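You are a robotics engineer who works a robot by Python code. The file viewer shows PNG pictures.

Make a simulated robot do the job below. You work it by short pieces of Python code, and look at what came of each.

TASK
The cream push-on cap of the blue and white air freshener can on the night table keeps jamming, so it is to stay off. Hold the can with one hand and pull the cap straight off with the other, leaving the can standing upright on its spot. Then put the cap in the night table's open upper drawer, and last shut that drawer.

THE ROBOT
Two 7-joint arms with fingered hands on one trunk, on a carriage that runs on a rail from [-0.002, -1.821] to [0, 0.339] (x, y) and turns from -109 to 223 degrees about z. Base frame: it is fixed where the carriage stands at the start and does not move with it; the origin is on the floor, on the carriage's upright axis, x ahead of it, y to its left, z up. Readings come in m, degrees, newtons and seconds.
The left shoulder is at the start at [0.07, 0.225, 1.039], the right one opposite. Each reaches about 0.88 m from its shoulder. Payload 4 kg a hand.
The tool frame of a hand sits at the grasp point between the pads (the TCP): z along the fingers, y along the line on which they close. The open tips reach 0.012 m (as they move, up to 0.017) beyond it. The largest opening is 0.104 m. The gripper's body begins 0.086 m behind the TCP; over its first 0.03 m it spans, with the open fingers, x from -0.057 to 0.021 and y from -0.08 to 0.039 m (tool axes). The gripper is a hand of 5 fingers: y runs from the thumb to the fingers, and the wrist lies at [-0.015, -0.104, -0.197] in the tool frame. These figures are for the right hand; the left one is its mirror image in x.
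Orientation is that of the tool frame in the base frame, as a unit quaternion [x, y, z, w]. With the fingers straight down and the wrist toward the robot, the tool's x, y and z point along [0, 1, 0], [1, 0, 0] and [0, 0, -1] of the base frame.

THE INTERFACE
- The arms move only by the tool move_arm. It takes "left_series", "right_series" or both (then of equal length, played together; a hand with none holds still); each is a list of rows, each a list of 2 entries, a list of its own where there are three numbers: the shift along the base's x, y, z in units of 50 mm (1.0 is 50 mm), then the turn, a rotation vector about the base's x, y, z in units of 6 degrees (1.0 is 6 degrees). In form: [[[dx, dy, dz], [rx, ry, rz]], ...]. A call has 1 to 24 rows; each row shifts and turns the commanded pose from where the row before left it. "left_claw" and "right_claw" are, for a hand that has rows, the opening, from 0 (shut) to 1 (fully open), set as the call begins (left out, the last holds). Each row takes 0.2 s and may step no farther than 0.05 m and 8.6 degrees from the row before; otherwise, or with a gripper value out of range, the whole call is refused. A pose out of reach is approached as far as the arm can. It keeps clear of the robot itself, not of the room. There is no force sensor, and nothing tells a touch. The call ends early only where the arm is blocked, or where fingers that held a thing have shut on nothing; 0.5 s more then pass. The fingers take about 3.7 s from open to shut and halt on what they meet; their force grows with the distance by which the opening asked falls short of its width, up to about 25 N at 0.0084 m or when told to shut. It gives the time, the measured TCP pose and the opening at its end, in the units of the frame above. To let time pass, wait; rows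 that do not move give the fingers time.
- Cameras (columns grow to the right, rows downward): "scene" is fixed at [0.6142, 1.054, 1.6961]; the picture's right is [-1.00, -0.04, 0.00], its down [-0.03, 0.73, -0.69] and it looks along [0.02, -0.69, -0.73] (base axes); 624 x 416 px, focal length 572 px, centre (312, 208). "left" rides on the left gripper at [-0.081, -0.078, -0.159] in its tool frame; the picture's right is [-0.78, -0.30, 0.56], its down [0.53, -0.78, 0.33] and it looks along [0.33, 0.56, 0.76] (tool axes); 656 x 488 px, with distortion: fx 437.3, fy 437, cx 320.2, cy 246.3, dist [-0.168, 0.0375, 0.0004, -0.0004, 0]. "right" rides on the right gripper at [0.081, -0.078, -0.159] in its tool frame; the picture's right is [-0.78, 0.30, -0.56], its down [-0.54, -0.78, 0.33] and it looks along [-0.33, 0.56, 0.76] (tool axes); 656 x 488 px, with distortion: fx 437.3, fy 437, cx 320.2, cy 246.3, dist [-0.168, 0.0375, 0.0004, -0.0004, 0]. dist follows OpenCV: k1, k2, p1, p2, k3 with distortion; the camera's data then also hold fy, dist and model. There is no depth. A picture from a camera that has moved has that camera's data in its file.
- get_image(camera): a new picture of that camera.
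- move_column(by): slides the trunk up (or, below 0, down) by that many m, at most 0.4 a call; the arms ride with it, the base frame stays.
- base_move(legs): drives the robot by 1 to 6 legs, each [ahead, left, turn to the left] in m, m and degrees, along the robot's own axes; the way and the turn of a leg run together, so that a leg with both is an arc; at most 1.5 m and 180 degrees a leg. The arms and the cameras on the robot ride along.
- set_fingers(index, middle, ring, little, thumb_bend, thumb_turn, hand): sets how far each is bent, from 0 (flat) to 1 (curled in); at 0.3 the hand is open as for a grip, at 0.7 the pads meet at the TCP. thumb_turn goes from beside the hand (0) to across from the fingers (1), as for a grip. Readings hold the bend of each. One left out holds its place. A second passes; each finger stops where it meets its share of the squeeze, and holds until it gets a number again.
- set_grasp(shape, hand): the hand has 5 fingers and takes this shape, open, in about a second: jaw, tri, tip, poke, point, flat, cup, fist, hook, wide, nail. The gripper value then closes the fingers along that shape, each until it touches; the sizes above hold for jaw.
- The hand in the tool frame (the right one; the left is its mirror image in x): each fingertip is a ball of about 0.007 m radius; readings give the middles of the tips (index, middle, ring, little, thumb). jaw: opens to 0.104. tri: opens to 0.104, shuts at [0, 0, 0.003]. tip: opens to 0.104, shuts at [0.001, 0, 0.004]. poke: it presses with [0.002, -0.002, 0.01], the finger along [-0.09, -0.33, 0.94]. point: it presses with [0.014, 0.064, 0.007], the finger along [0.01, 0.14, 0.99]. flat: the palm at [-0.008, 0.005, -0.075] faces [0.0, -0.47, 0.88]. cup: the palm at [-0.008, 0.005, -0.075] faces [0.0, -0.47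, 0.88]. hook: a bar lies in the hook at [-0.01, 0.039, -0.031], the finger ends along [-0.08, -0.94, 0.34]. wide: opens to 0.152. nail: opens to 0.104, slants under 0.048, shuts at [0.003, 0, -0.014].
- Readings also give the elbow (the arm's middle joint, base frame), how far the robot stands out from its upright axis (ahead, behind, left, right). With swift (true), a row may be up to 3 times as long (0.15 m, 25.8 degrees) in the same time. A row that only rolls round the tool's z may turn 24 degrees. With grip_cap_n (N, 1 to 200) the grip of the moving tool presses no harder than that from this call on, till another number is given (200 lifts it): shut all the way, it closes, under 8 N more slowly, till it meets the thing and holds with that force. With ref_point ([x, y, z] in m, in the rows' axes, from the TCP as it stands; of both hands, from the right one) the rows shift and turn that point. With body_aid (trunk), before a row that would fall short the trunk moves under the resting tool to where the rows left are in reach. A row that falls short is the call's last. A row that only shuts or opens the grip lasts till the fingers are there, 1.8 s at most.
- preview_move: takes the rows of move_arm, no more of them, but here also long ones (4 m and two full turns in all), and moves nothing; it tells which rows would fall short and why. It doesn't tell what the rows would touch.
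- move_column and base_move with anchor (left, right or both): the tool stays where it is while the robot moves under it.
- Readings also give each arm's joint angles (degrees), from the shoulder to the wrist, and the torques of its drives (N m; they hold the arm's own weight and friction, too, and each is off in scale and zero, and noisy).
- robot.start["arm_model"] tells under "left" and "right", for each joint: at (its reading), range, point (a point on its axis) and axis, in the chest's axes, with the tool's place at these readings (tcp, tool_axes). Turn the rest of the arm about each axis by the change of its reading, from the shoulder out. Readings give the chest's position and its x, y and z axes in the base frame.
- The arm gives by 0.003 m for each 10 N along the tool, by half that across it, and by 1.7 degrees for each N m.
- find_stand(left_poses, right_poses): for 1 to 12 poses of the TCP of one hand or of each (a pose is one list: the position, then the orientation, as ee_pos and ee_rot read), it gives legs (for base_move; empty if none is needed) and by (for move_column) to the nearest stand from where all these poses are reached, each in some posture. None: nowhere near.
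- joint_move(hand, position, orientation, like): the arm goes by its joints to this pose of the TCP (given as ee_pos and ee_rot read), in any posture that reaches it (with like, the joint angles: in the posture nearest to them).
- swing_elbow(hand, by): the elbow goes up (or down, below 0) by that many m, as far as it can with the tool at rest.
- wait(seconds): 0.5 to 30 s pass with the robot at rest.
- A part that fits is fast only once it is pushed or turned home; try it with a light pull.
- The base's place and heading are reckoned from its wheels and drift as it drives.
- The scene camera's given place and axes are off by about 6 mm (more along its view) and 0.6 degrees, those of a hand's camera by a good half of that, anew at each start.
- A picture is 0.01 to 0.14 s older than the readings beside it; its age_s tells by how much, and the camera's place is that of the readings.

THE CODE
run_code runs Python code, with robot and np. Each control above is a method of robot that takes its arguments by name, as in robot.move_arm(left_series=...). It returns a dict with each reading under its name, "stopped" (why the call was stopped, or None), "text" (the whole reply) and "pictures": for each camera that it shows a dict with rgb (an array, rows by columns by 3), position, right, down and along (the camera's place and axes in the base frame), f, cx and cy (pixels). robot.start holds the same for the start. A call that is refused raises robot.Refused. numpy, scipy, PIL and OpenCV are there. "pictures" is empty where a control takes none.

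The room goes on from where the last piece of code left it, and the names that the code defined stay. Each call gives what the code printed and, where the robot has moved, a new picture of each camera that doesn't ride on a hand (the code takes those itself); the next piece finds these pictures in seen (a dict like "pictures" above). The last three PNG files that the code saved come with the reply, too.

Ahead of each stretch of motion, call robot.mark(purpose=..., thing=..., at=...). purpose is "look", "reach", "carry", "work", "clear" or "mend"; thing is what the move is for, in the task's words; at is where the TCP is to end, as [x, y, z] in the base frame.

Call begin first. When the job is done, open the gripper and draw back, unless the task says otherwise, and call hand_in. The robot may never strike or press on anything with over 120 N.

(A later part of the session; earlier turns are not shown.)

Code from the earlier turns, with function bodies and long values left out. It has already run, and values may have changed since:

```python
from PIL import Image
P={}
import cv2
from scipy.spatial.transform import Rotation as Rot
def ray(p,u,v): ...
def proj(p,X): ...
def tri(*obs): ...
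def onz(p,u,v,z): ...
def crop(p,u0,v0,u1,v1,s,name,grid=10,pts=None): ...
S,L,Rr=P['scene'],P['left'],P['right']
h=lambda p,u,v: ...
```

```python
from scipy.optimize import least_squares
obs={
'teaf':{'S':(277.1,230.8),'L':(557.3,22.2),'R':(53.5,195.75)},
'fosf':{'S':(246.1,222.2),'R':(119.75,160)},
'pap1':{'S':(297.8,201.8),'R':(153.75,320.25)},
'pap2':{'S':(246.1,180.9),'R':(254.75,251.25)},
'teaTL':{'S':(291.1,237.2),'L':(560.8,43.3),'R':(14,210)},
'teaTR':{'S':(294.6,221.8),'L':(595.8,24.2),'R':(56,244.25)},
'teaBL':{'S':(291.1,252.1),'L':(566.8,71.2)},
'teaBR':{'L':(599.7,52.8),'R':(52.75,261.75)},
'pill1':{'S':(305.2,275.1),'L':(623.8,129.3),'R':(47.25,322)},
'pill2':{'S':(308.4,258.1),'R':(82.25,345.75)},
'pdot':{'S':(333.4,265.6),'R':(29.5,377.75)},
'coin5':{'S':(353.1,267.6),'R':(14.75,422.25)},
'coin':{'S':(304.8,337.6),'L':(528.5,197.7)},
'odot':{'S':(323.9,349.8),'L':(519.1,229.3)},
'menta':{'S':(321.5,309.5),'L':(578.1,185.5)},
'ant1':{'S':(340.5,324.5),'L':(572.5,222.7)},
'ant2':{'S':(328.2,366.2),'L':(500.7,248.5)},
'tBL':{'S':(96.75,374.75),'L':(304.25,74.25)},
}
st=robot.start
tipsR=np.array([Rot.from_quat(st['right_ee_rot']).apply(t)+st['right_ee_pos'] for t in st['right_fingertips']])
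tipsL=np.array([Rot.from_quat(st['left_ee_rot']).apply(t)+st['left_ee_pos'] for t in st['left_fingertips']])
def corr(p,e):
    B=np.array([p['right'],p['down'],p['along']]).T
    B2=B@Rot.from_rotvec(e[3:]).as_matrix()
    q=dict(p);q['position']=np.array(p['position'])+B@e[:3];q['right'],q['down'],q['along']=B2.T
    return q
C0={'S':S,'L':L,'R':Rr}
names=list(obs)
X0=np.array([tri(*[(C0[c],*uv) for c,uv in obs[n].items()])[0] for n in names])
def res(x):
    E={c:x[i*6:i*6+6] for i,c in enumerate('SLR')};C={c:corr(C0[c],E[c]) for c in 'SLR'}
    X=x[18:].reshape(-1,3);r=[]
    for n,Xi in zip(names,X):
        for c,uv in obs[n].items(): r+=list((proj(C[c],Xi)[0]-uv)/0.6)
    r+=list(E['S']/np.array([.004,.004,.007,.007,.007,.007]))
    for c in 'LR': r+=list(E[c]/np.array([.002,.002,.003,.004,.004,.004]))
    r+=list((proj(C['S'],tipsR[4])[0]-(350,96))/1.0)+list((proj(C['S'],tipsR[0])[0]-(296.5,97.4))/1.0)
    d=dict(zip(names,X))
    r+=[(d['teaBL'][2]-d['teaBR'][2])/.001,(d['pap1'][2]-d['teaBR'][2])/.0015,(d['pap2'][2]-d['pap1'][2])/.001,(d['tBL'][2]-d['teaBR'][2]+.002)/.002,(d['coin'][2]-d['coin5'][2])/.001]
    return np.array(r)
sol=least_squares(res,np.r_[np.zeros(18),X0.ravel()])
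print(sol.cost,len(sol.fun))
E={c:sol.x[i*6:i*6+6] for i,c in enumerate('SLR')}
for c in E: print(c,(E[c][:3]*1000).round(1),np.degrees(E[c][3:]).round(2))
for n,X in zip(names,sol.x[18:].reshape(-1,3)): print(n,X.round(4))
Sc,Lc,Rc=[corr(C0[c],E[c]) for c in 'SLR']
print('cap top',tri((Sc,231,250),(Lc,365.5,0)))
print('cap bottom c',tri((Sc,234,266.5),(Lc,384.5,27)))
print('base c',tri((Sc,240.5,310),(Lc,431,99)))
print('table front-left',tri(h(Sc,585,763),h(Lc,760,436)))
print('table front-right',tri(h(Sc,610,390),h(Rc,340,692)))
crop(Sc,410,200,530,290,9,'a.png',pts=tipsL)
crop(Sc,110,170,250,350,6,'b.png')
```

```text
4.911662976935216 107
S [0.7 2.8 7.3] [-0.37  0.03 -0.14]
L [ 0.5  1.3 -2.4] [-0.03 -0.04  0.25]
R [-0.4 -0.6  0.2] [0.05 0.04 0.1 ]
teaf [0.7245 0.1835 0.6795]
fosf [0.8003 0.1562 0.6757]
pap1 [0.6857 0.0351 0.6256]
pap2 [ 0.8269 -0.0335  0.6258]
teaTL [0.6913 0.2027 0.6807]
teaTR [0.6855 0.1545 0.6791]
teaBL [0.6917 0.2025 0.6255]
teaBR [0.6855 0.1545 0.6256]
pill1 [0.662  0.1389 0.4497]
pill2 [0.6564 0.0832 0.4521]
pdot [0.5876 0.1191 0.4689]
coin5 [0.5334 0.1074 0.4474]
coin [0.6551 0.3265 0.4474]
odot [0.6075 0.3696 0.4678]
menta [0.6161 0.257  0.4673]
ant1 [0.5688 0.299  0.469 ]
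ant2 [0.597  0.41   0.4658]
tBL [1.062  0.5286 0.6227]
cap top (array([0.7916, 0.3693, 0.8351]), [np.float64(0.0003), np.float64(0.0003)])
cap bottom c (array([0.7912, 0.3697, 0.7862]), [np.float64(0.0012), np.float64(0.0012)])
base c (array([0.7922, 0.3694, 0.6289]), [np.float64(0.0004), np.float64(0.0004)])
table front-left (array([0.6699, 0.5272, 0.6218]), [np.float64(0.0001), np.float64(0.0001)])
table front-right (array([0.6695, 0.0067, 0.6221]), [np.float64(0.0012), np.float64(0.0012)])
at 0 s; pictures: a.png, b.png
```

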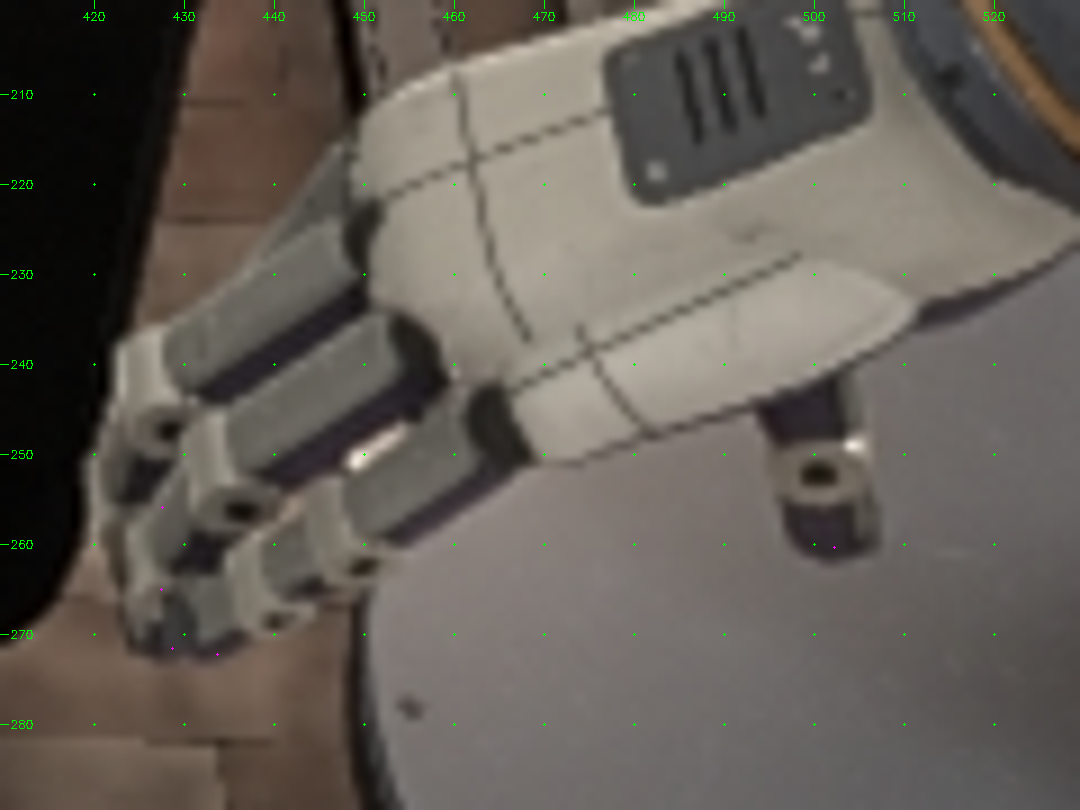

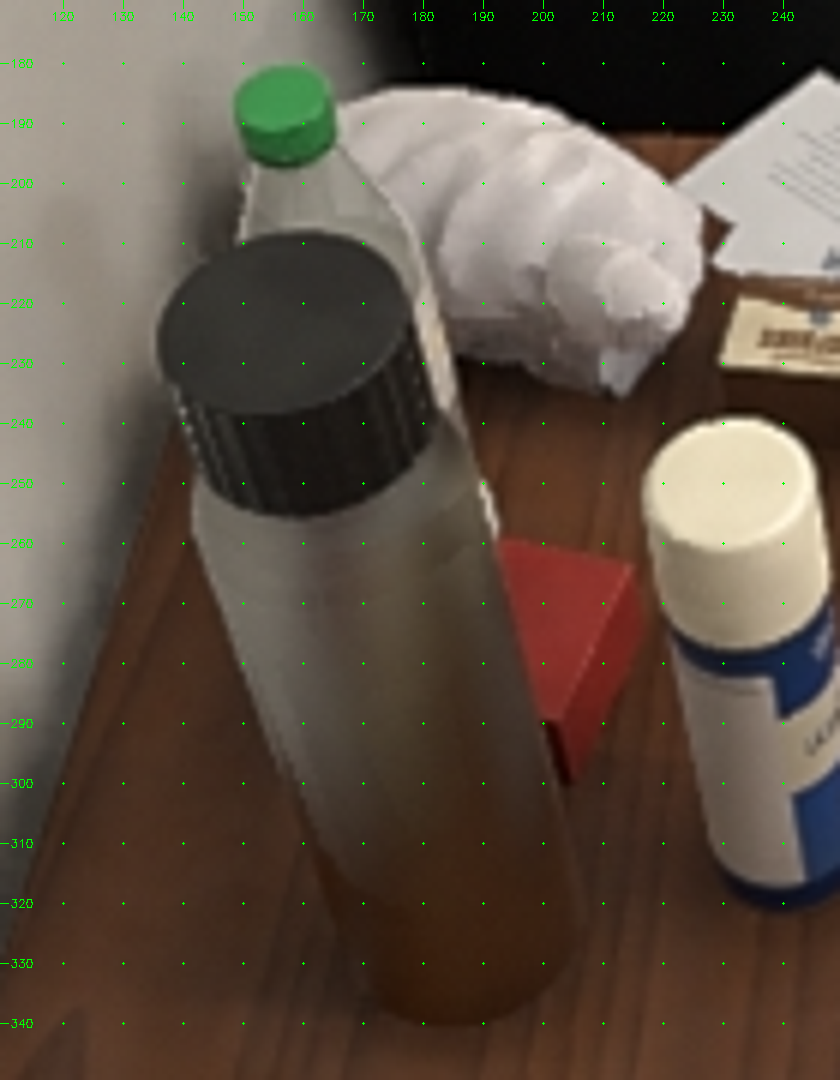

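```python
def circ(c,r,z,n=60):
    t=np.linspace(0,2*np.pi,n,endpoint=False);return np.c_[c[0]+r*np.cos(t),c[1]+r*np.sin(t),np.full(n,z)]
ZT=0.6245
can=np.array([0.7917,0.3693])
print('flask base',onz(Sc,187,322.5,ZT))
fl=onz(Sc,187,322.5,ZT)[:2]
for z in (.9,.92,.94,.96,.98): print(z,onz(Sc,157,223,z))
pts=np.r_[circ(can,.0275,ZT),circ(can,.029,.786),circ(can,.028,.833),circ(fl,.042,ZT),circ(fl,.042,.885),circ(fl,.036,.945)]
crop(Sc,110,190,270,350,7,'a.png',pts=pts,grid=0)
crop(Lc,270,0,475,130,6,'b.png',pts=pts,grid=0)
print('red box',tri((Sc,215,263.7),(Lc,453.5,22.5),h(Rc,110,145)), tri((Sc,203,289.5),h(Rc,25,50)),onz(Sc,205,300,ZT),onz(Lc,461.5,42,ZT))
print('bunny ear',tri((Sc,217,217),h(Rc,262,180)))
print('bottle',onz(Rc,155,68,ZT))
for z in (.8,.83,.85,.87): print(z,onz(Sc,157,186,z))
# drawer
print('front top inner-left',tri((Sc,378.7,381.3),(Lc,452.5,319.5)))
print('front top outer-left',tri((Sc,385.8,381.3),(Lc,457,328.5)))
print('handle top outer-left',tri((Sc,392.3,381),(Lc,482,337)))
print('side wall top left',tri((Sc,374,373.5),(Lc,472,307)))
for z in (.595,.6,.605): print(z,onz(Sc,370.5,209.3,z),onz(Sc,377,209.3,z))
for z in (.55,.56,.57): print(z,onz(Sc,382.7,222.5,z))
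zf=.4465
for n,(u,v) in dict(fr=(363.5,254),fl=(367,372),br=(302,252.5),c1=(353,293.3),c2=(353,313.7),pa1=(323,282),pa2=(338.5,284.8),lor=(301.5,322)).items(): print(n,onz(Sc,u,v,zf))
for n,(u,v) in dict(coin=(487.5,273),red1=(474,232.5),red2=(484,185),ant=(502,252),lor1=(547.5,178),lor2=(598.5,147),par=(646,178)).items(): print(n,onz(Lc,u,v,zf))
print('menta',onz(Sc,325.3,310.5,.4673),onz(Sc,312.5,310.5,.4673))
for u,v in [(340.5,324.5),(354.8,334.5),(328.2,366.2),(314,355.5),(330,251.8),(345.3,254.5),(338.5,281),(323,278)]: print(onz(Sc,u,v,.468))
```

```text
flask base [0.9035 0.4027 0.6245]
0.9 [0.923  0.3624 0.9   ]
0.92 [0.9151 0.3799 0.92  ]
0.94 [0.9073 0.3973 0.94  ]
0.96 [0.8995 0.4148 0.96  ]
0.98 [0.8916 0.4323 0.98  ]
red box (array([0.8561, 0.2747, 0.6665]), [np.float64(0.0014), np.float64(0.0016), np.float64(0.0027)]) (array([0.8721, 0.347 , 0.6688]), [np.float64(0.0001), np.float64(0.0001)]) [0.8744 0.3441 0.6245] [0.8579 0.2758 0.6245]
bunny ear (array([0.8566, 0.1855, 0.7197]), [np.float64(0.0046), np.float64(0.0046)])
bottle [0.9832 0.2077 0.6245]
0.8 [0.9864 0.1668 0.8   ]
0.83 [0.9738 0.1967 0.83  ]
0.85 [0.9654 0.2166 0.85  ]
0.87 [0.957  0.2365 0.87  ]
front top inner-left (array([0.4942, 0.5075, 0.5938]), [np.float64(0.0007), np.float64(0.0007)])
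front top outer-left (array([0.4801, 0.5075, 0.5954]), [np.float64(0.0004), np.float64(0.0004)])
handle top outer-left (array([0.463 , 0.4898, 0.5629]), [np.float64(0.0003), np.float64(0.0003)])
side wall top left (array([0.5016, 0.4806, 0.5748]), [np.float64(0.0002), np.float64(0.0002)])
0.595 [0.4955 0.0274 0.595 ] [0.4785 0.0267 0.595 ]
0.6 [0.4961 0.032  0.6   ] [0.4792 0.0314 0.6   ]
0.605 [0.4966 0.0367 0.605 ] [0.4798 0.0361 0.605 ]
0.55 [0.4598 0.0322 0.55  ]
0.56 [0.4611 0.0411 0.56  ]
0.57 [0.4625 0.0501 0.57  ]
fr [0.5045 0.0586 0.4465]
fl [0.5052 0.4115 0.4465]
br [0.6749 0.0598 0.4465]
c1 [0.5352 0.1906 0.4465]
c2 [0.536  0.2529 0.4465]
pa1 [0.6144 0.1575 0.4465]
pa2 [0.5732 0.165  0.4465]
lor [0.6654 0.2821 0.4465]
coin [0.5809 0.4489 0.4465]
red1 [0.656  0.4328 0.4465]
red2 [0.7234 0.3736 0.4465]
ant [0.5989 0.4114 0.4465]
lor1 [0.6668 0.2824 0.4465]
lor2 [0.6625 0.1872 0.4465]
par [0.5741 0.166  0.4465]
menta [0.6066 0.2595 0.4673] [0.6386 0.2607 0.4673]
[0.5684 0.2988 0.468 ]
[0.5337 0.3254 0.468 ]
[0.5967 0.4114 0.468 ]
[0.6307 0.3852 0.468 ]
[0.5976 0.0716 0.468 ]
[0.5559 0.0794 0.468 ]
[0.574  0.1682 0.468 ]
[0.6147 0.1601 0.468 ]
at 0 s; pictures: a.png, b.png
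```

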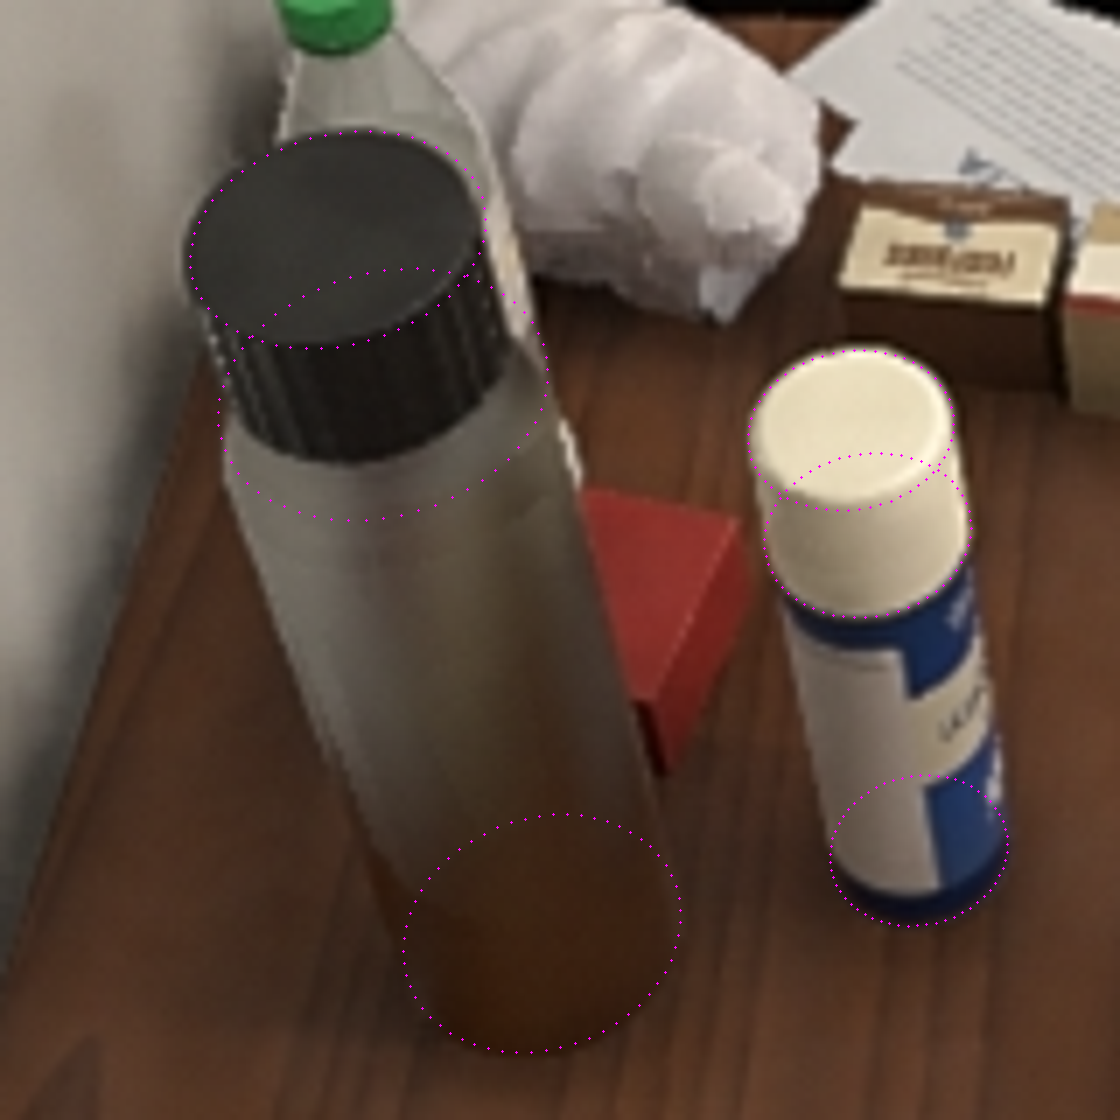

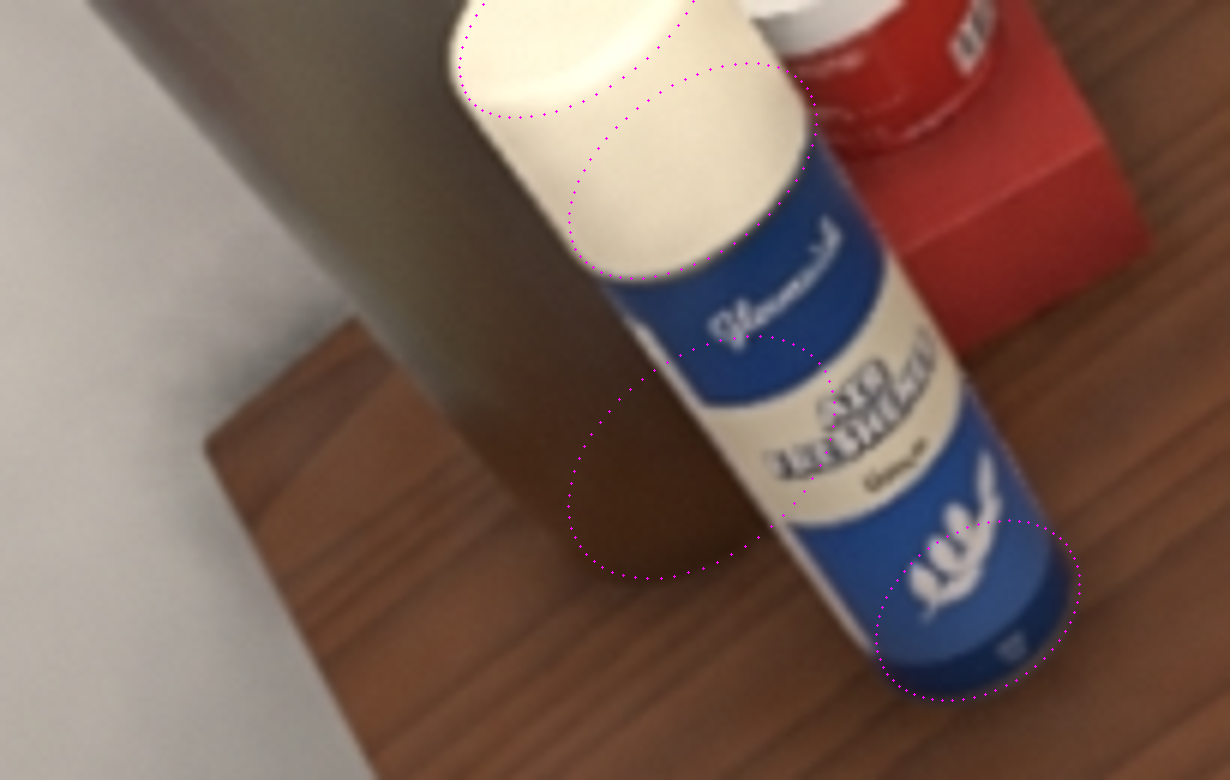

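```python
AM=st['arm_model']
def fk(side,q):
    m=AM[side];Rm=np.eye(3);t=np.zeros(3);pts=[]
    for i in range(7):
        p=np.array(m['point'][i]);a=np.array(m['axis'][i]);a=a/np.linalg.norm(a)
        pts.append(Rm@p+t)
        Ri=Rot.from_rotvec(a*np.radians(q[i]-m['at'][i])).as_matrix()
        t=t+Rm@(p-Ri@p);Rm=Rm@Ri
    return Rm@np.array(m['tcp'])+t,Rm@np.array(m['tool_axes']).T,np.array(pts)
def Rz(d): return Rot.from_euler('z',d,degrees=True)
def side_R(th,pitch=0): # right hand, index up
    return Rz(th)*Rot.from_euler('y',pitch,degrees=True)*Rot.from_matrix(np.array([[0,0,1],[0,-1,0],[1,0,0]]).T)
def top_L(ph,a=0): # tool y heading ph; wrist leans to the index side by a
    return Rz(ph)*Rot.from_matrix(np.array([[0,1,0],[1,0,0],[0,0,-1]]).T)*Rot.from_euler('y',a,degrees=True)
WL=np.array([.015,-.104,-.197]);WR=np.array([-.015,-.104,-.197])
print(top_L(-90,10).as_matrix().T.round(2))
for a in (0,10,15,20):
  for ph in (-60,-70):
    for th in (35,45,55):
        best=None
        wl0=np.r_[can,.815]+top_L(ph,a).apply(WL);wl1=wl0+[0,0,.07];wr=np.r_[can,.74]+side_R(th,5).apply(WR)
        for by in (.25,.3,.335):
          for psi in range(-40,10):
            for z in np.arange(.75,1.04,.01):
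                sl=Rz(psi).apply([.07,.225,0])+[0,by,z];sr=Rz(psi).apply([.07,-.225,0])+[0,by,z]
                d=max(np.linalg.norm(wl0-sl),np.linalg.norm(wl1-sl),np.linalg.norm(wr-sr))
                if best is None or d<best[0]: best=(round(d,4),by,psi,round(z,2))
        print(a,ph,th,best)
pose=lambda p,R:[float(x) for x in np.r_[p,R.as_quat()]]
r=robot.find_stand(left_poses=[pose(np.r_[can,.815],top_L(-68,12)),pose(np.r_[can,.885],top_L(-68,12)),pose([.56,.214,.478],top_L(-90,7))],right_poses=[pose(np.r_[can,.74],side_R(45,5))])
print(r['text'])
```

```text
[[ 0.98  0.    0.17]
 [ 0.   -1.    0.  ]
 [ 0.17  0.   -0.98]]
0 -60 35 (np.float64(0.6439), 0.335, -17, np.float64(0.92))
0 -60 45 (np.float64(0.6412), 0.335, -18, np.float64(0.92))
0 -60 55 (np.float64(0.6427), 0.335, -16, np.float64(0.94))
0 -70 35 (np.float64(0.6526), 0.335, -20, np.float64(0.91))
0 -70 45 (np.float64(0.6496), 0.335, -21, np.float64(0.91))
0 -70 55 (np.float64(0.651), 0.335, -19, np.float64(0.93))
10 -60 35 (np.float64(0.6305), 0.335, -14, np.float64(0.91))
10 -60 45 (np.float64(0.6273), 0.335, -15, np.float64(0.91))
10 -60 55 (np.float64(0.629), 0.335, -14, np.float64(0.92))
10 -70 35 (np.float64(0.637), 0.335, -16, np.float64(0.91))
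10 -70 45 (np.float64(0.6338), 0.335, -16, np.float64(0.92))
10 -70 55 (np.float64(0.6356), 0.335, -17, np.float64(0.9))
15 -60 35 (np.float64(0.6236), 0.335, -13, np.float64(0.9))
15 -60 45 (np.float64(0.6208), 0.335, -13, np.float64(0.91))
15 -60 55 (np.float64(0.6218), 0.335, -12, np.float64(0.92))
15 -70 35 (np.float64(0.6293), 0.335, -13, np.float64(0.92))
15 -70 45 (np.float64(0.6262), 0.335, -14, np.float64(0.92))
15 -70 55 (np.float64(0.6275), 0.335, -15, np.float64(0.9))
20 -60 35 (np.float64(0.617), 0.335, -12, np.float64(0.89))
20 -60 45 (np.float64(0.6138), 0.335, -12, np.float64(0.9))
20 -60 55 (np.float64(0.6148), 0.335, -11, np.float64(0.91))
20 -70 35 (np.float64(0.6215), 0.335, -11, np.float64(0.92))
20 -70 45 (np.float64(0.6186), 0.335, -14, np.float64(0.89))
20 -70 55 (np.float64(0.6198), 0.335, -13, np.float64(0.9))
legs: None
by: None
at 0 s; pictures: scene
```

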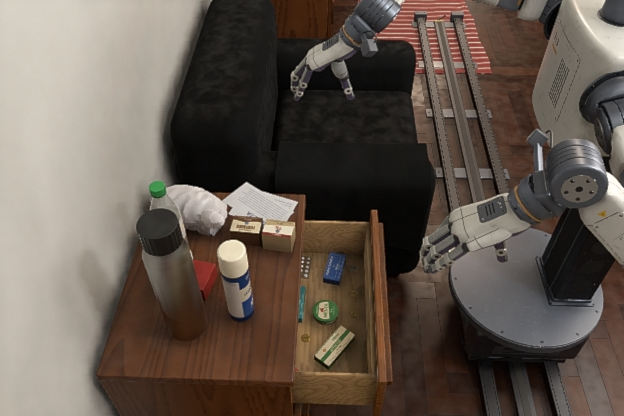

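```python
def fs(**k):
    r=robot.find_stand(**k);return r.get('legs'),r.get('by')
for a in (0,12,20,30):
    for ph in (-60,-75):
        lp=[pose(np.r_[can,.815],top_L(ph,a)),pose(np.r_[can,.875],top_L(ph,a))]
        print('L',a,ph,fs(left_poses=lp),'both',fs(left_poses=lp,right_poses=[pose(np.r_[can,.74],side_R(45,5))]))
for th in (30,45,60):
    print('R',th,fs(right_poses=[pose(np.r_[can,.74],side_R(th,5))]))
print('drawer',fs(left_poses=[pose([.56,.214,.478],top_L(-90,7))]))
for e in (2,10,20,30,40,50):
    q=np.array(AM['left']['at']);q[3]=e;p=fk('left',q)[2];print(e,np.linalg.norm(p[5]-p[1]).round(4))
```

```text
L 0 -60 ([[0.0004, 0.3391, 0.0], [0.0, 0.0, -60.0]], 0.0) both (None, None)
L 0 -75 ([[0.0004, 0.3391, 0.0], [0.0, 0.0, -60.0]], 0.0) both (None, None)
L 12 -60 ([[0.0003, 0.2238, 0.0], [0.0, 0.0, -60.0]], 0.0) both (None, None)
L 12 -75 ([[0.0004, 0.2988, 0.0], [0.0, 0.0, -60.0]], 0.0) both (None, None)
L 20 -60 ([[0.0003, 0.2238, 0.0], [0.0, 0.0, -30.0]], 0.0) both ([[0.0004, 0.3391, 0.0], [0.0, 0.0, -15.0]], -0.2)
L 20 -75 ([[0.0003, 0.2238, 0.0], [0.0, 0.0, -60.0]], 0.0) both (None, None)
L 30 -60 ([[0.0001, 0.0738, 0.0], [0.0, 0.0, -30.0]], 0.0) both ([[0.0004, 0.3391, 0.0], [0.0, 0.0, -15.0]], -0.2)
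L 30 -75 ([[0.0002, 0.1505, 0.0], [0.0, 0.0, -30.0]], 0.0) both ([[0.0004, 0.3391, 0.0], [0.0, 0.0, -15.0]], -0.2)
R 30 ([[0.0004, 0.2988, 0.0], [0.0, 0.0, 15.0]], -0.2)
R 45 ([[0.0002, 0.1488, 0.0], [0.0, 0.0, 30.0]], -0.2)
R 60 ([[0.0002, 0.1488, 0.0], [0.0, 0.0, 30.0]], -0.2)
drawer ([], -0.2)
2 0.6607
10 0.6611
20 0.657
30 0.6479
40 0.634
50 0.6152
at 0 s; pictures: scene
```

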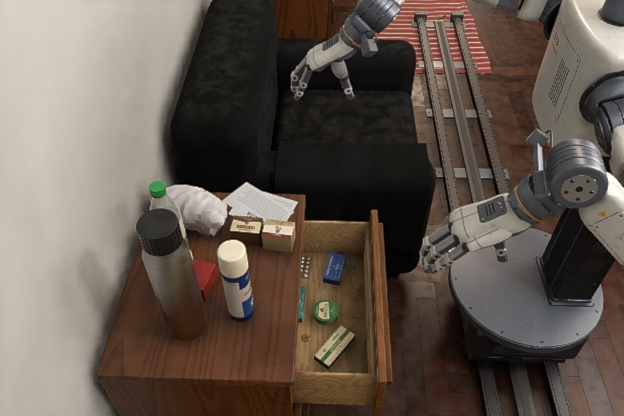

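```python
from scipy.interpolate import PchipInterpolator, CubicSpline
from scipy.spatial.transform import Slerp, RotationSpline
def path(way,ts,n,ease=True):
    """way: list of (pos,Rot), ts: times 0..1 -> n poses after the first"""
    ps=PchipInterpolator(ts,np.array([w[0] for w in way],float))
    rs=Rot.concatenate([w[1] for w in way])
    rsp=RotationSpline(ts,rs) if len(way)>2 else Slerp(ts,rs)
    u=np.linspace(0,1,n+1)
    if ease: u=0.5*u+0.5*(3*u**2-2*u**3)
    u=np.clip(u,0,1)
    return [(ps(x),rsp(x)) for x in u]
def rows(poses):
    out=[]
    for (p0,r0),(p1,r1) in zip(poses[:-1],poses[1:]):
        out.append([[float(x) for x in (np.array(p1)-p0)/.05],[float(x) for x in (r1*r0.inv()).as_rotvec(degrees=True)/6]])
    return out
def mx(rw): return round(max(np.linalg.norm(r[0]) for r in rw)*.05,4),round(max(np.linalg.norm(r[1]) for r in rw)*6,2)
def cur(r,s): return (np.array(r[s+'_ee_pos']),Rot.from_quat(r[s+'_ee_rot']))
def virt(p,R,by,psi,dz): # world pose -> the same pose relative to the chest, at the present stand
    return (Rz(-psi).apply(np.array(p)-[0,by,dz]),Rz(-psi)*R)
stand=(.335,-13,-.13)
for a,ph in ((15,-55),(10,-55),(5,-55),(0,-55)):
    w=[cur(st,'left'),virt(np.r_[can,.88],top_L(ph,a),*stand),virt(np.r_[can,.812],top_L(ph,a),*stand),virt(np.r_[can,.90],top_L(ph,a),*stand)]
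    r=robot.preview_move(left_series=rows(w));print(a,ph,r['text'])
for th in (40,50):
    R_=side_R(th,5);g=np.r_[can,.74]
    w=[cur(st,'right'),virt(g-R_.apply([0,0,.09]),R_,*stand),virt(g,R_,*stand),virt(g+R_.apply([0,0,.02]),R_,*stand)]
    r=robot.preview_move(right_series=rows(w));print(th,r['text'])
print({k:v for k,v in r.items() if k!='text'})
```

```text
15 -55 every row is in reach
left fingertips at the last pose, as now bent (base frame): [[0.804, 0.169, 1.027], [0.816, 0.18, 1.03], [0.827, 0.191, 1.038], [0.831, 0.2, 1.061], [0.72, 0.251, 1.029]]
10 -55 every row is in reach
left fingertips at the last pose, as now bent (base frame): [[0.803, 0.169, 1.027], [0.815, 0.18, 1.029], [0.827, 0.192, 1.036], [0.832, 0.202, 1.057], [0.72, 0.251, 1.029]]
5 -55 every row is in reach
left fingertips at the last pose, as now bent (base frame): [[0.803, 0.168, 1.028], [0.815, 0.18, 1.028], [0.827, 0.192, 1.034], [0.834, 0.204, 1.054], [0.72, 0.251, 1.029]]
0 -55 every row is in reach
left fingertips at the last pose, as now bent (base frame): [[0.803, 0.168, 1.028], [0.815, 0.18, 1.027], [0.827, 0.192, 1.031], [0.835, 0.205, 1.05], [0.72, 0.251, 1.029]]
40 right hand would fall short: row 1, 2, 3 (row 1: joint 5 at its end (1 is at the shoulder); short by 0.049 m and 27.0 degrees; another posture of the arm reaches the last pose; with body_aid the robot looks for a place from which the rows are in reach)
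right fingertips at the last pose, as now bent (base frame): [[0.823, 0.195, 0.873], [0.824, 0.194, 0.856], [0.821, 0.19, 0.84], [0.807, 0.175, 0.826], [0.729, 0.265, 0.867]]
50 right hand would fall short: row 1, 2, 3 (row 1: joint 5 at its end (1 is at the shoulder); short by 0.044 m and 23.0 degrees; another posture of the arm reaches the last pose; with body_aid the robot looks for a place from which the rows are in reach)
right fingertips at the last pose, as now bent (base frame): [[0.825, 0.206, 0.873], [0.826, 0.205, 0.856], [0.823, 0.2, 0.84], [0.812, 0.183, 0.826], [0.72, 0.258, 0.867]]
{'stopped': None, 'right hand would fall short': 'row 1, 2, 3 (row 1: joint 5 at its end (1 is at the shoulder); short by 0.044 m and 23.0 degrees; another posture of the arm reaches the last pose; with body_aid the robot looks for a place from which the rows are in reach)', 'right fingertips at the last pose, as now bent (base frame)': [[0.825, 0.206, 0.873], [0.826, 0.205, 0.856], [0.823, 0.2, 0.84], [0.812, 0.183, 0.826], [0.72, 0.258, 0.867]], 'pictures': {}}
at 0 s; pictures: scene
```

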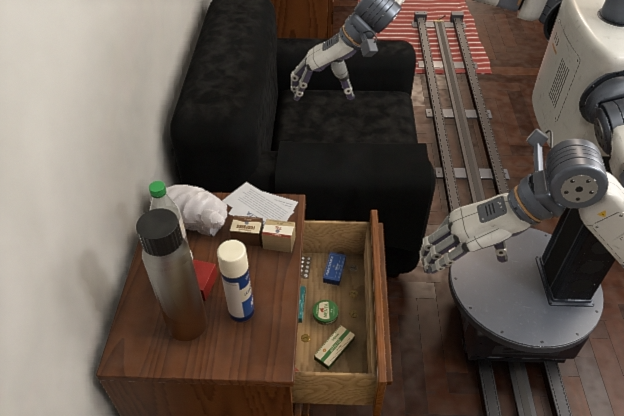

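```python
CH=np.array(st['chest position'])
def ik(side,p,R,q0,elz=None,lim=True,w=.0004):
    rg=np.array(AM[side]['range']);q0=np.array(q0,float)
    def f(q):
        t,M,pts=fk(side,q)
        r=[(t-p)*10,Rot.from_matrix(M@R.as_matrix().T).as_rotvec()*3,(q-q0)*w]
        if elz is not None: r.append([(pts[3][2]-elz)*.5])
        return np.concatenate(r)
    if lim: s=least_squares(f,np.clip(q0,rg[:,0]+.1,rg[:,1]-.1),bounds=(rg[:,0],rg[:,1]))
    else: s=least_squares(f,q0)
    t,M,pts=fk(side,s.x)
    return s.x,np.linalg.norm(t-p),np.degrees(Rot.from_matrix(M@R.as_matrix().T).magnitude()),pts
np.set_printoptions(suppress=True,linewidth=160)
q0=st['right_joint angles']
for th in (35,45,55,65):
    R_=side_R(th,5);g=np.r_[can,.74]
    for back in (.09,0):
        p,R=virt(g-R_.apply([0,0,back]),R_,*stand)
        for elz in (-.08,-.15,-.2):
            q,e,er,pts=ik('right',p-CH,R,q0,elz,lim=False,w=.00002)
            print(th,back,q.round(0),round(e,4),pts[3].round(3))
```

```text
35 0.09 [  77.    4. -100.   78. -192.   65.   10.] 0.0 [ 0.401 -0.229 -0.08 ]
35 0.09 [  63.    4.  -82.   78. -203.   61.   -5.] 0.0 [ 0.376 -0.23  -0.15 ]
35 0.09 [  53.    1.  -67.   78. -210.   56.  -18.] 0.0 [ 0.345 -0.214 -0.2  ]
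35 0 [  77.  -14. -102.   45. -191.   51.   14.] 0.0 [ 0.386 -0.125 -0.08 ]
35 0 [  61.  -15.  -68.   45. -215.   44.   -6.] 0.0 [ 0.357 -0.119 -0.15 ]
35 0 [  46.  -28.  -25.   45. -246.   29.  -28.] 0.0 [ 0.297 -0.058 -0.191]
45 0.09 [  77.   10.  -99.   78. -197.   50.   11.] 0.0 [ 0.399 -0.262 -0.08 ]
45 0.09 [  63.    9.  -79.   78. -202.   45.   -7.] 0.0 [ 0.374 -0.261 -0.15 ]
45 0.09 [  52.    6.  -63.   78. -204.   40.  -23.] 0.0 [ 0.345 -0.241 -0.2  ]
45 0 [  77.   -9. -101.   49. -197.   39.   17.] 0.0 [ 0.393 -0.154 -0.08 ]
45 0 [  62.  -10.  -69.   49. -211.   33.   -8.] 0.0 [ 0.366 -0.148 -0.15 ]
45 0 [  46.  -24.  -24.   49. -223.   19.  -49.] 0.0 [ 0.304 -0.077 -0.199]
55 0.09 [  77.   13.  -98.   73. -204.   32.   16.] 0.0 [ 0.396 -0.281 -0.08 ]
55 0.09 [  63.   12.  -75.   73. -199.   27.  -11.] 0.0 [ 0.371 -0.276 -0.15 ]
55 0.09 [  52.    7.  -57.   73. -190.   24.  -39.] 0.0 [ 0.344 -0.251 -0.2  ]
55 0 [  77.   -6. -100.   47. -207.   26.   25.] 0.0 [ 0.397 -0.172 -0.08 ]
55 0 [  62.   -7.  -66.   47. -208.   18.  -13.] 0.0 [ 0.369 -0.163 -0.15 ]
55 0 [  48.  -22.  -19.   47. -173.   13. -100.] 0.0 [ 0.313 -0.089 -0.196]
65 0.09 [  77.   13.  -96.   64. -227.   15.   38.] 0.0 [ 0.396 -0.282 -0.08 ]
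65 0.09 [  62.   11.  -69.   64. -178.    8.  -36.] 0.0 [ 0.372 -0.272 -0.15 ]
65 0.09 [  52.    5.  -47.   64. -134.   14. -101.] 0.0 [ 0.345 -0.237 -0.2  ]
65 0 [  77.   -5. -100.   41.  -61.  -13. -123.] 0.0 [ 0.397 -0.174 -0.08 ]
65 0 [  61.   -8.  -57.   41. -137.    4.  -91.] 0.0 [ 0.369 -0.159 -0.15 ]
65 0 [  52.  -21.  -16.   41. -123.   18. -150.] 0.0001 [ 0.331 -0.1   -0.18 ]
at 0 s; pictures: none, as the robot has not moved
```

```python
print('jar',onz(Lc,415,12,.668),onz(Rc,84,24,.668), onz(Rc,54,20,.668))
for stand in ((.335,-13,-.13),(.335,-10,-.15),(.335,-7,-.16)):
    print(stand)
    for a,ph in ((15,-55),(10,-55)):
        w=[cur(st,'left'),virt(np.r_[can,.88],top_L(ph,a),*stand),virt(np.r_[can,.812],top_L(ph,a),*stand),virt(np.r_[can,.90],top_L(ph,a),*stand)]
        r=robot.preview_move(left_series=rows(w));print(' L',a,ph,r['text'].split('\n')[0][:160])
    for th in (55,60,65,70,75):
        R_=side_R(th,3);g=np.r_[can,.74]
        w=[cur(st,'right'),virt(g-R_.apply([0,0,.07]),R_,*stand),virt(g,R_,*stand),virt(g+R_.apply([0,0,.015]),R_,*stand)]
        r=robot.preview_move(right_series=rows(w));print(' R',th,r['text'].split('\n')[0][:160])
```

```text
jar [0.9349 0.3036 0.668 ] [0.9348 0.2958 0.668 ] [0.913  0.3224 0.668 ]
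(0.335, -13, -0.13)
 L 15 -55 every row is in reach
 L 10 -55 every row is in reach
 R 55 right hand would fall short: row 1, 2, 3 (row 1: joint 5 at its end (1 is at the shoulder); short by 0.034 m and 16.0 degrees; another posture of the arm reache
 R 60 every row is in reach
 R 65 every row is in reach
 R 70 every row is in reach
 R 75 every row is in reach
(0.335, -10, -0.15)
 L 15 -55 every row is in reach
 L 10 -55 every row is in reach
 R 55 right hand would fall short: row 1, 2, 3 (row 1: joint 5 at its end (1 is at the shoulder); short by 0.032 m and 18.0 degrees; another posture of the arm reache
 R 60 every row is in reach
 R 65 every row is in reach
 R 70 every row is in reach
 R 75 every row is in reach
(0.335, -7, -0.16)
 L 15 -55 every row is in reach
 L 10 -55 left hand would fall short: row 3 (row 3: joint 4 at its end (1 is at the shoulder); short by 0.016 m and 0.0 degrees; the last pose is in reach with the trunk 
 R 55 right hand would fall short: row 1, 2, 3 (row 1: joint 5 at its end (1 is at the shoulder); short by 0.023 m and 15.0 degrees; another posture of the arm reache
 R 60 every row is in reach
 R 65 every row is in reach
 R 70 every row is in reach
 R 75 every row is in reach
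at 0 s; pictures: scene
```

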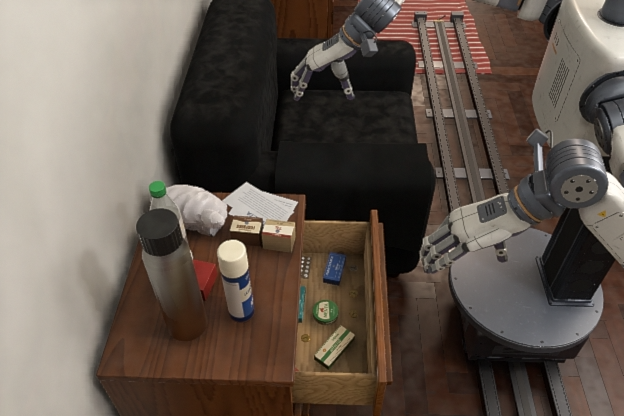

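```python
robot.mark(purpose="reach",thing="air freshener can",at=[0.792,0.369,0.74])
r=robot.base_move(legs=[[0,0.336,-12]])
print(r['stopped'],r['robot x, y, heading'])
if r['stopped'] is None and abs(r['robot x, y, heading'][1]-.335)<.02:
    r=robot.move_column(by=-0.14)
print(r['text'])
def snap(c):
    p=robot.get_image(camera=c)['pictures'][c]
    return corr(p,E[{'scene':'S','left':'L','right':'R'}[c]])
canpts=lambda c:np.r_[circ(c,.027,ZT),circ(c,.0285,.786),circ(c,.0275,.834)]
L1,R1,S1=snap('left'),snap('right'),snap('scene')
crop(L1,0,0,656,488,2,'a.png',grid=0,pts=canpts(can));crop(R1,0,0,656,488,2,'b.png',grid=0,pts=canpts(can))
```

```text
None [-0.0002, 0.3281, -13.0]
time: 4.7
left_ee_pos: [0.4892, 0.7179, 0.8397]
left_ee_rot: [0.781, 0.625, 0.0, 0.0]
left_finger_gap: 0.1035
left_shape: jaw
left_bend: [0.3, 0.3, 0.3, 0.3, 0.3, 0.97]
left_fingertips: [[-0.0056, 0.0577, 0.0032], [0.0114, 0.0592, 0.0049], [0.0282, 0.0599, -0.0007], [0.0433, 0.0568, -0.0193], [0.0001, -0.0585, 0.0017]]
left_joint angles: [-19.5, 74.2, 59.5, 117.3, 83.2, -95.7, 13.5]
left_joint torques: [4.58, 12.4, 5.27, 1.37, -0.54, 0.84, -0.06]
left_elbow: [0.1731, 0.8597, 0.8267]
right_ee_pos: [0.6116, 0.2008, 0.7999]
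right_ee_rot: [0.78, 0.626, -0.001, 0.0]
right_finger_gap: 0.1037
right_shape: jaw
right_bend: [0.3, 0.3, 0.3, 0.3, 0.3, 0.97]
right_fingertips: [[0.0064, 0.0573, 0.0034], [-0.0113, 0.0594, 0.0043], [-0.0281, 0.0593, -0.0005], [-0.0435, 0.0568, -0.0192], [-0.0002, -0.0596, 0.0023]]
right_joint angles: [98.1, 15.9, -84.5, 86.1, -117.5, 85.4, -110.1]
right_joint torques: [20.54, 1.87, 9.0, -0.8, -0.88, -0.27, 0.19]
right_elbow: [0.3261, -0.05, 0.9469]
trunk travel left (down, up): [-0.394, 0.546]
robot x, y, heading: [0.0026, 0.3283, -12.6]
stands out: [0.7, 0.228, 0.62, 2.341]
chest position: [0.0009, 0.3293, 0.899]
chest axes: [[0.9757, -0.2189, 0.0001], [0.2189, 0.9757, 0.0001], [-0.0001, 0.0, 1.0]]
at 5 s; pictures: scene, a.png, b.png
```

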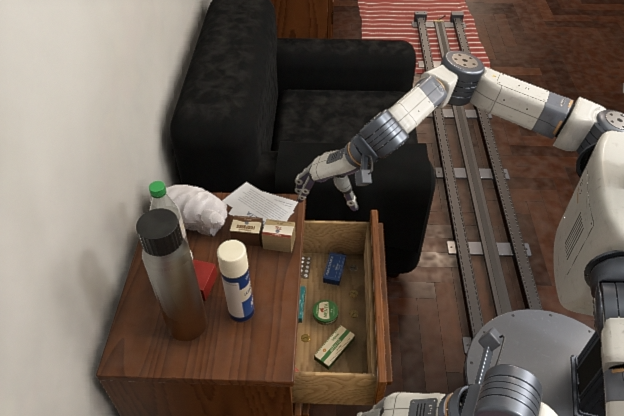

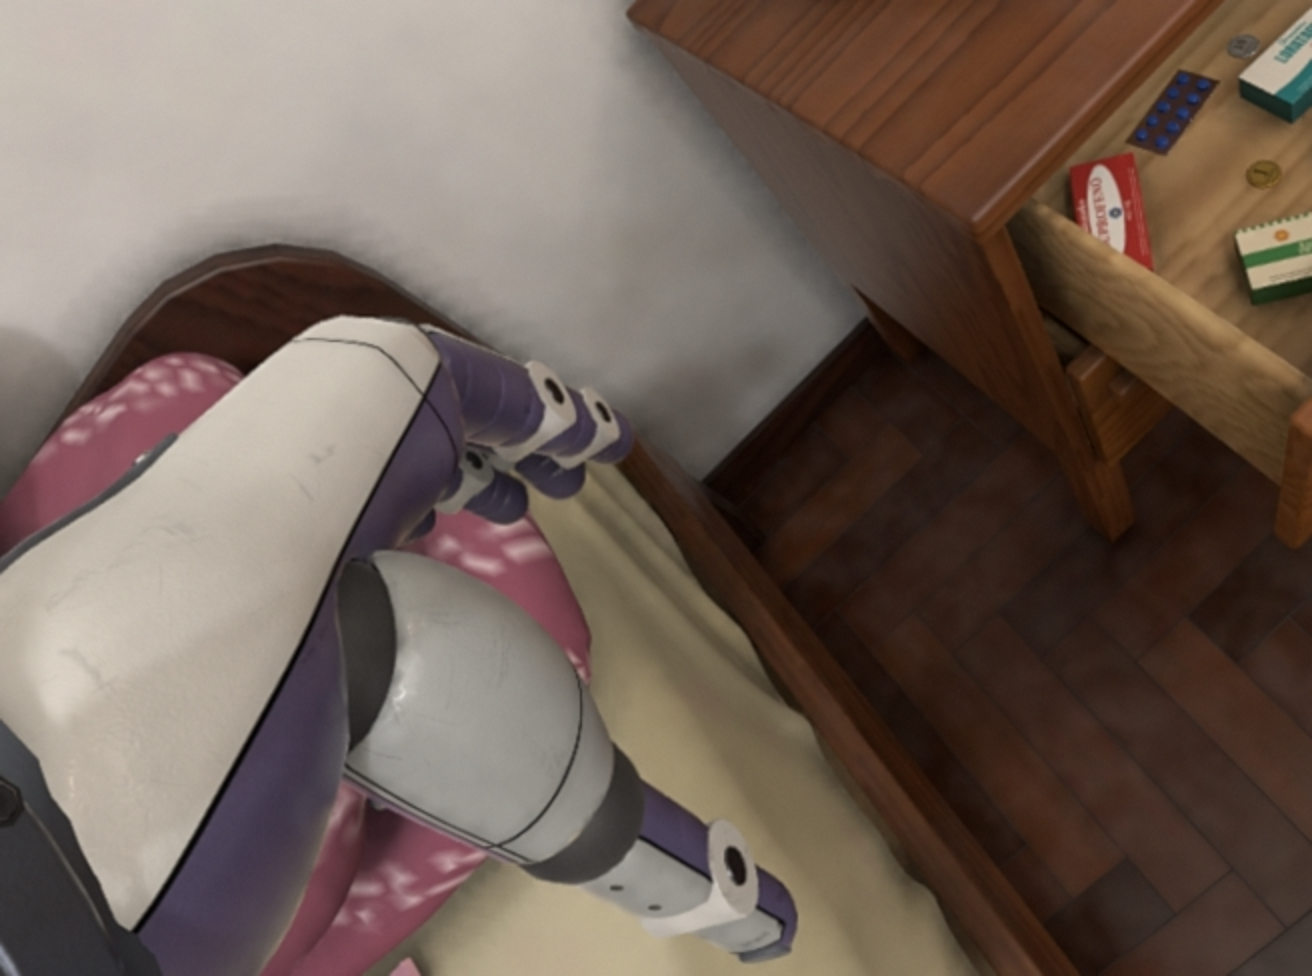

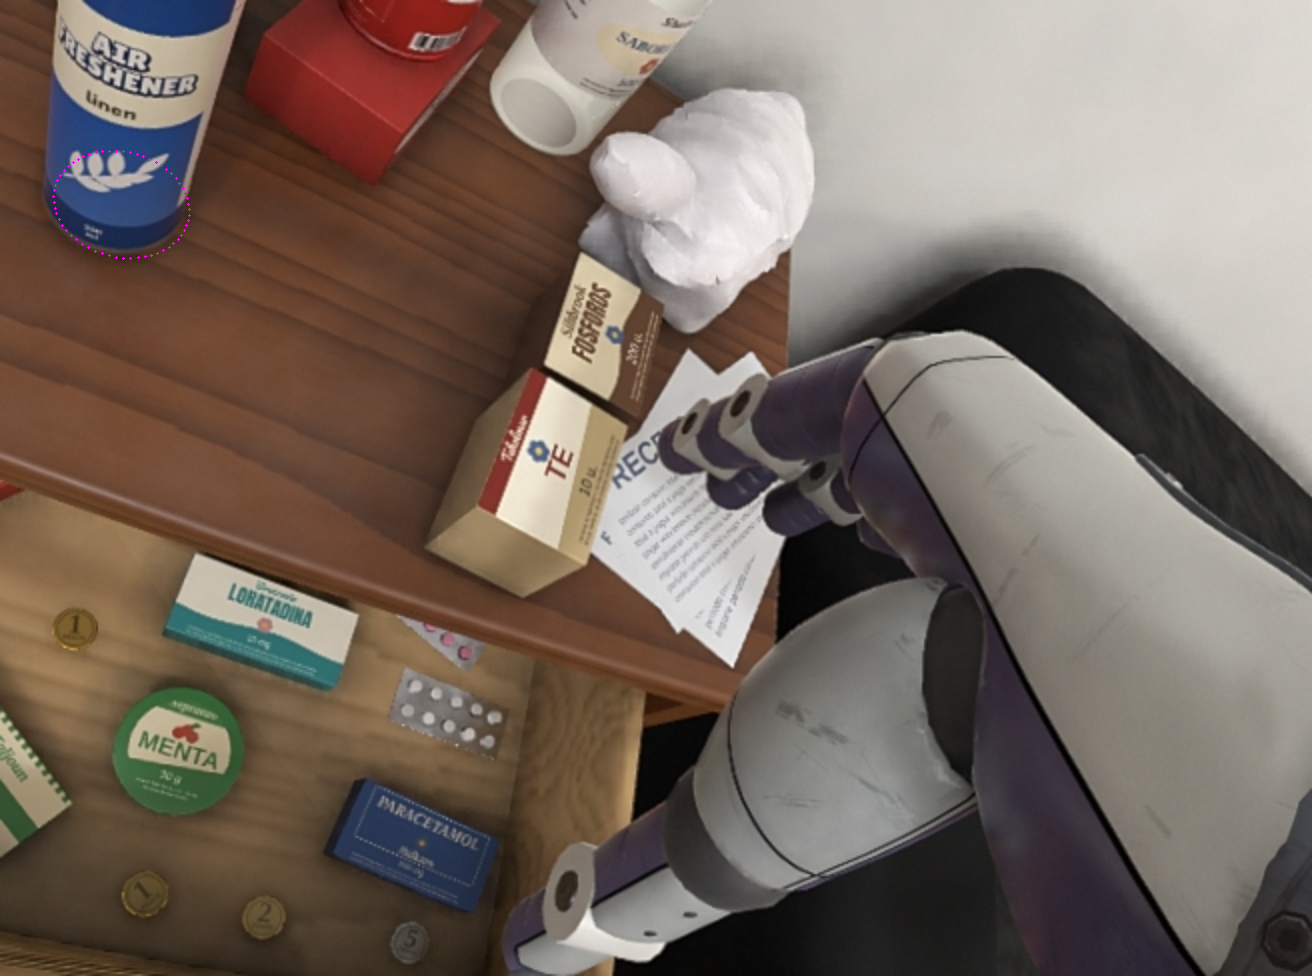

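```python
last=r
hh=lambda u,v:(u/2-.25,v/2-.25)
add={'teaf':{'R1':hh(538.5,452)},'fosf':{'R1':hh(615,335)},'pap1':{'R1':hh(733,667)},'teaTL':{'R1':hh(478,504)},'teaTR':{'R1':hh(585,565)},'teaBL':{'R1':hh(425,547)},'teaBR':{'R1':hh(522,598)},
'pill1':{'R1':hh(408,711)},'pill2':{'R1':hh(487,741)},'pdot':{'R1':hh(422,843)},'coin5':{'R1':hh(410,942)},'coin':{'R1':hh(75,629),'L1':hh(1263,174)},'menta':{'R1':hh(186,733)},'ant1':{'R1':hh(72,802)},
'odot':{'L1':hh(1282,235)},'ant2':{'L1':hh(1250,289)},'tBL':{'L1':hh(627,12)}}
for n in add: obs[n].update(add[n])
raw={'S':S,'L':L,'R':Rr}
raw['L1']=robot.get_image(camera='left')['pictures']['left'];raw['R1']=robot.get_image(camera='right')['pictures']['right']
def drift(p,d): # old (start) frame -> present odometry frame
    q=dict(p);M=Rot.from_euler('z',d[2]);c=np.array([0,.33,0])
    q['position']=M.apply(np.array(p['position'])-c)+c+[d[0],d[1],0]
    for k in('right','down','along'): q[k]=M.apply(np.array(p[k]))
    return q
def bundle():
    global E,D,CC,XX
    names=list(obs)
    X0=np.array([tri(*[(raw[c],*uv) for c,uv in obs[n].items()])[0] for n in names])
    hk=[k for k in raw if k!='S']
    def cams(x):
        E={c:x[i*6:i*6+6] for i,c in enumerate('SLR')};d=x[18:21];C={}
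        for k in raw:
            C[k]=corr(raw[k],E[k[0]])
            if k!='S': j=21+6*hk.index(k);C[k]=corr(C[k],x[j:j+6])
            if len(k)==1: C[k]=drift(C[k],d)
        return E,d,C
    n0=21+6*len(hk)
    def res(x):
        E,d,C=cams(x);X=x[n0:].reshape(-1,3);r=[]
        for n,Xi in zip(names,X):
            for c,uv in obs[n].items(): r+=list((proj(C[c],Xi)[0]-uv)/0.6)
        r+=list(E['S']/np.array([.004,.004,.007,.007,.007,.007]))
        for c in 'LR': r+=list(E[c]/np.array([.002,.002,.003,.004,.004,.004]))
        r+=list(d/[.003,.008,.01])
        r+=list((x[21:n0].reshape(-1,6)/np.array([.0005]*3+[.0012]*3)).ravel())
        S_=corr(S,E['S'])
        r+=list((proj(S_,tipsR[4])[0]-(350,96))/1.5)+list((proj(S_,tipsR[0])[0]-(296.5,97.4))/1.5)+list((proj(S_,tipsL[4])[0]-(501.7,257.5))/2)
        dd=dict(zip(names,X))
        r+=[(dd['teaBL'][2]-dd['teaBR'][2])/.001,(dd['pap1'][2]-dd['teaBR'][2])/.0015,(dd['pap2'][2]-dd['pap1'][2])/.001,(dd['tBL'][2]-dd['teaBR'][2]+.002)/.002,(dd['coin'][2]-dd['coin5'][2])/.001]
        return np.array(r)
    sol=least_squares(res,np.r_[np.zeros(n0),X0.ravel()],loss='soft_l1')
    E,D,CC=cams(sol.x);XX=dict(zip(names,sol.x[n0:].reshape(-1,3)))
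    print('cost',sol.cost,len(sol.fun),'drift',D[:2].round(4),np.degrees(D[2]).round(2))
    for c in E: print(c,(E[c][:3]*1000).round(1),np.degrees(E[c][3:]).round(2))
bundle()
for n in ('teaBL','teaBR','teaTL','coin','coin5','menta'): print(n,XX[n].round(4))
Sc,Lc=CC['S'],CC['L']
print('cap top',tri((Sc,231,250),(Lc,365.5,0)))
print('cap bottom c',tri((Sc,234,266.5),(Lc,384.5,27)))
print('base c',tri((Sc,240.5,310),(Lc,431,99)))
can=tri((Sc,234,266.5),(Lc,384.5,27))[0][:2];ZT=XX['teaBR'][2]
crop(CC['R1'],0,0,200,160,6,'a.png',grid=0,pts=canpts(can))
crop(CC['L1'],470,80,656,290,6,'b.png')
```

```text
cost 11.295879950354589 172 drift [ 0.0013 -0.0001] 0.03
S [0.7 3.2 2.4] [-0.4  -0.03 -0.09]
L [ 0.1  1.2 -2.2] [-0.06 -0.01  0.24]
R [-0.4 -0.1  0.7] [0.01 0.24 0.11]
teaBL [0.6955 0.2015 0.6218]
teaBR [0.6886 0.1533 0.6219]
teaTL [0.695  0.202  0.6775]
coin [0.6577 0.3267 0.4421]
coin5 [0.5363 0.1054 0.4422]
menta [0.6186 0.2567 0.4631]
cap top (array([0.7951, 0.3695, 0.8333]), [np.float64(0.0003), np.float64(0.0003)])
cap bottom c (array([0.7947, 0.3699, 0.784 ]), [np.float64(0.0013), np.float64(0.0013)])
base c (array([0.796 , 0.3696, 0.6255]), [np.float64(0.0004), np.float64(0.0004)])
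at 5 s; pictures: a.png, b.png
```

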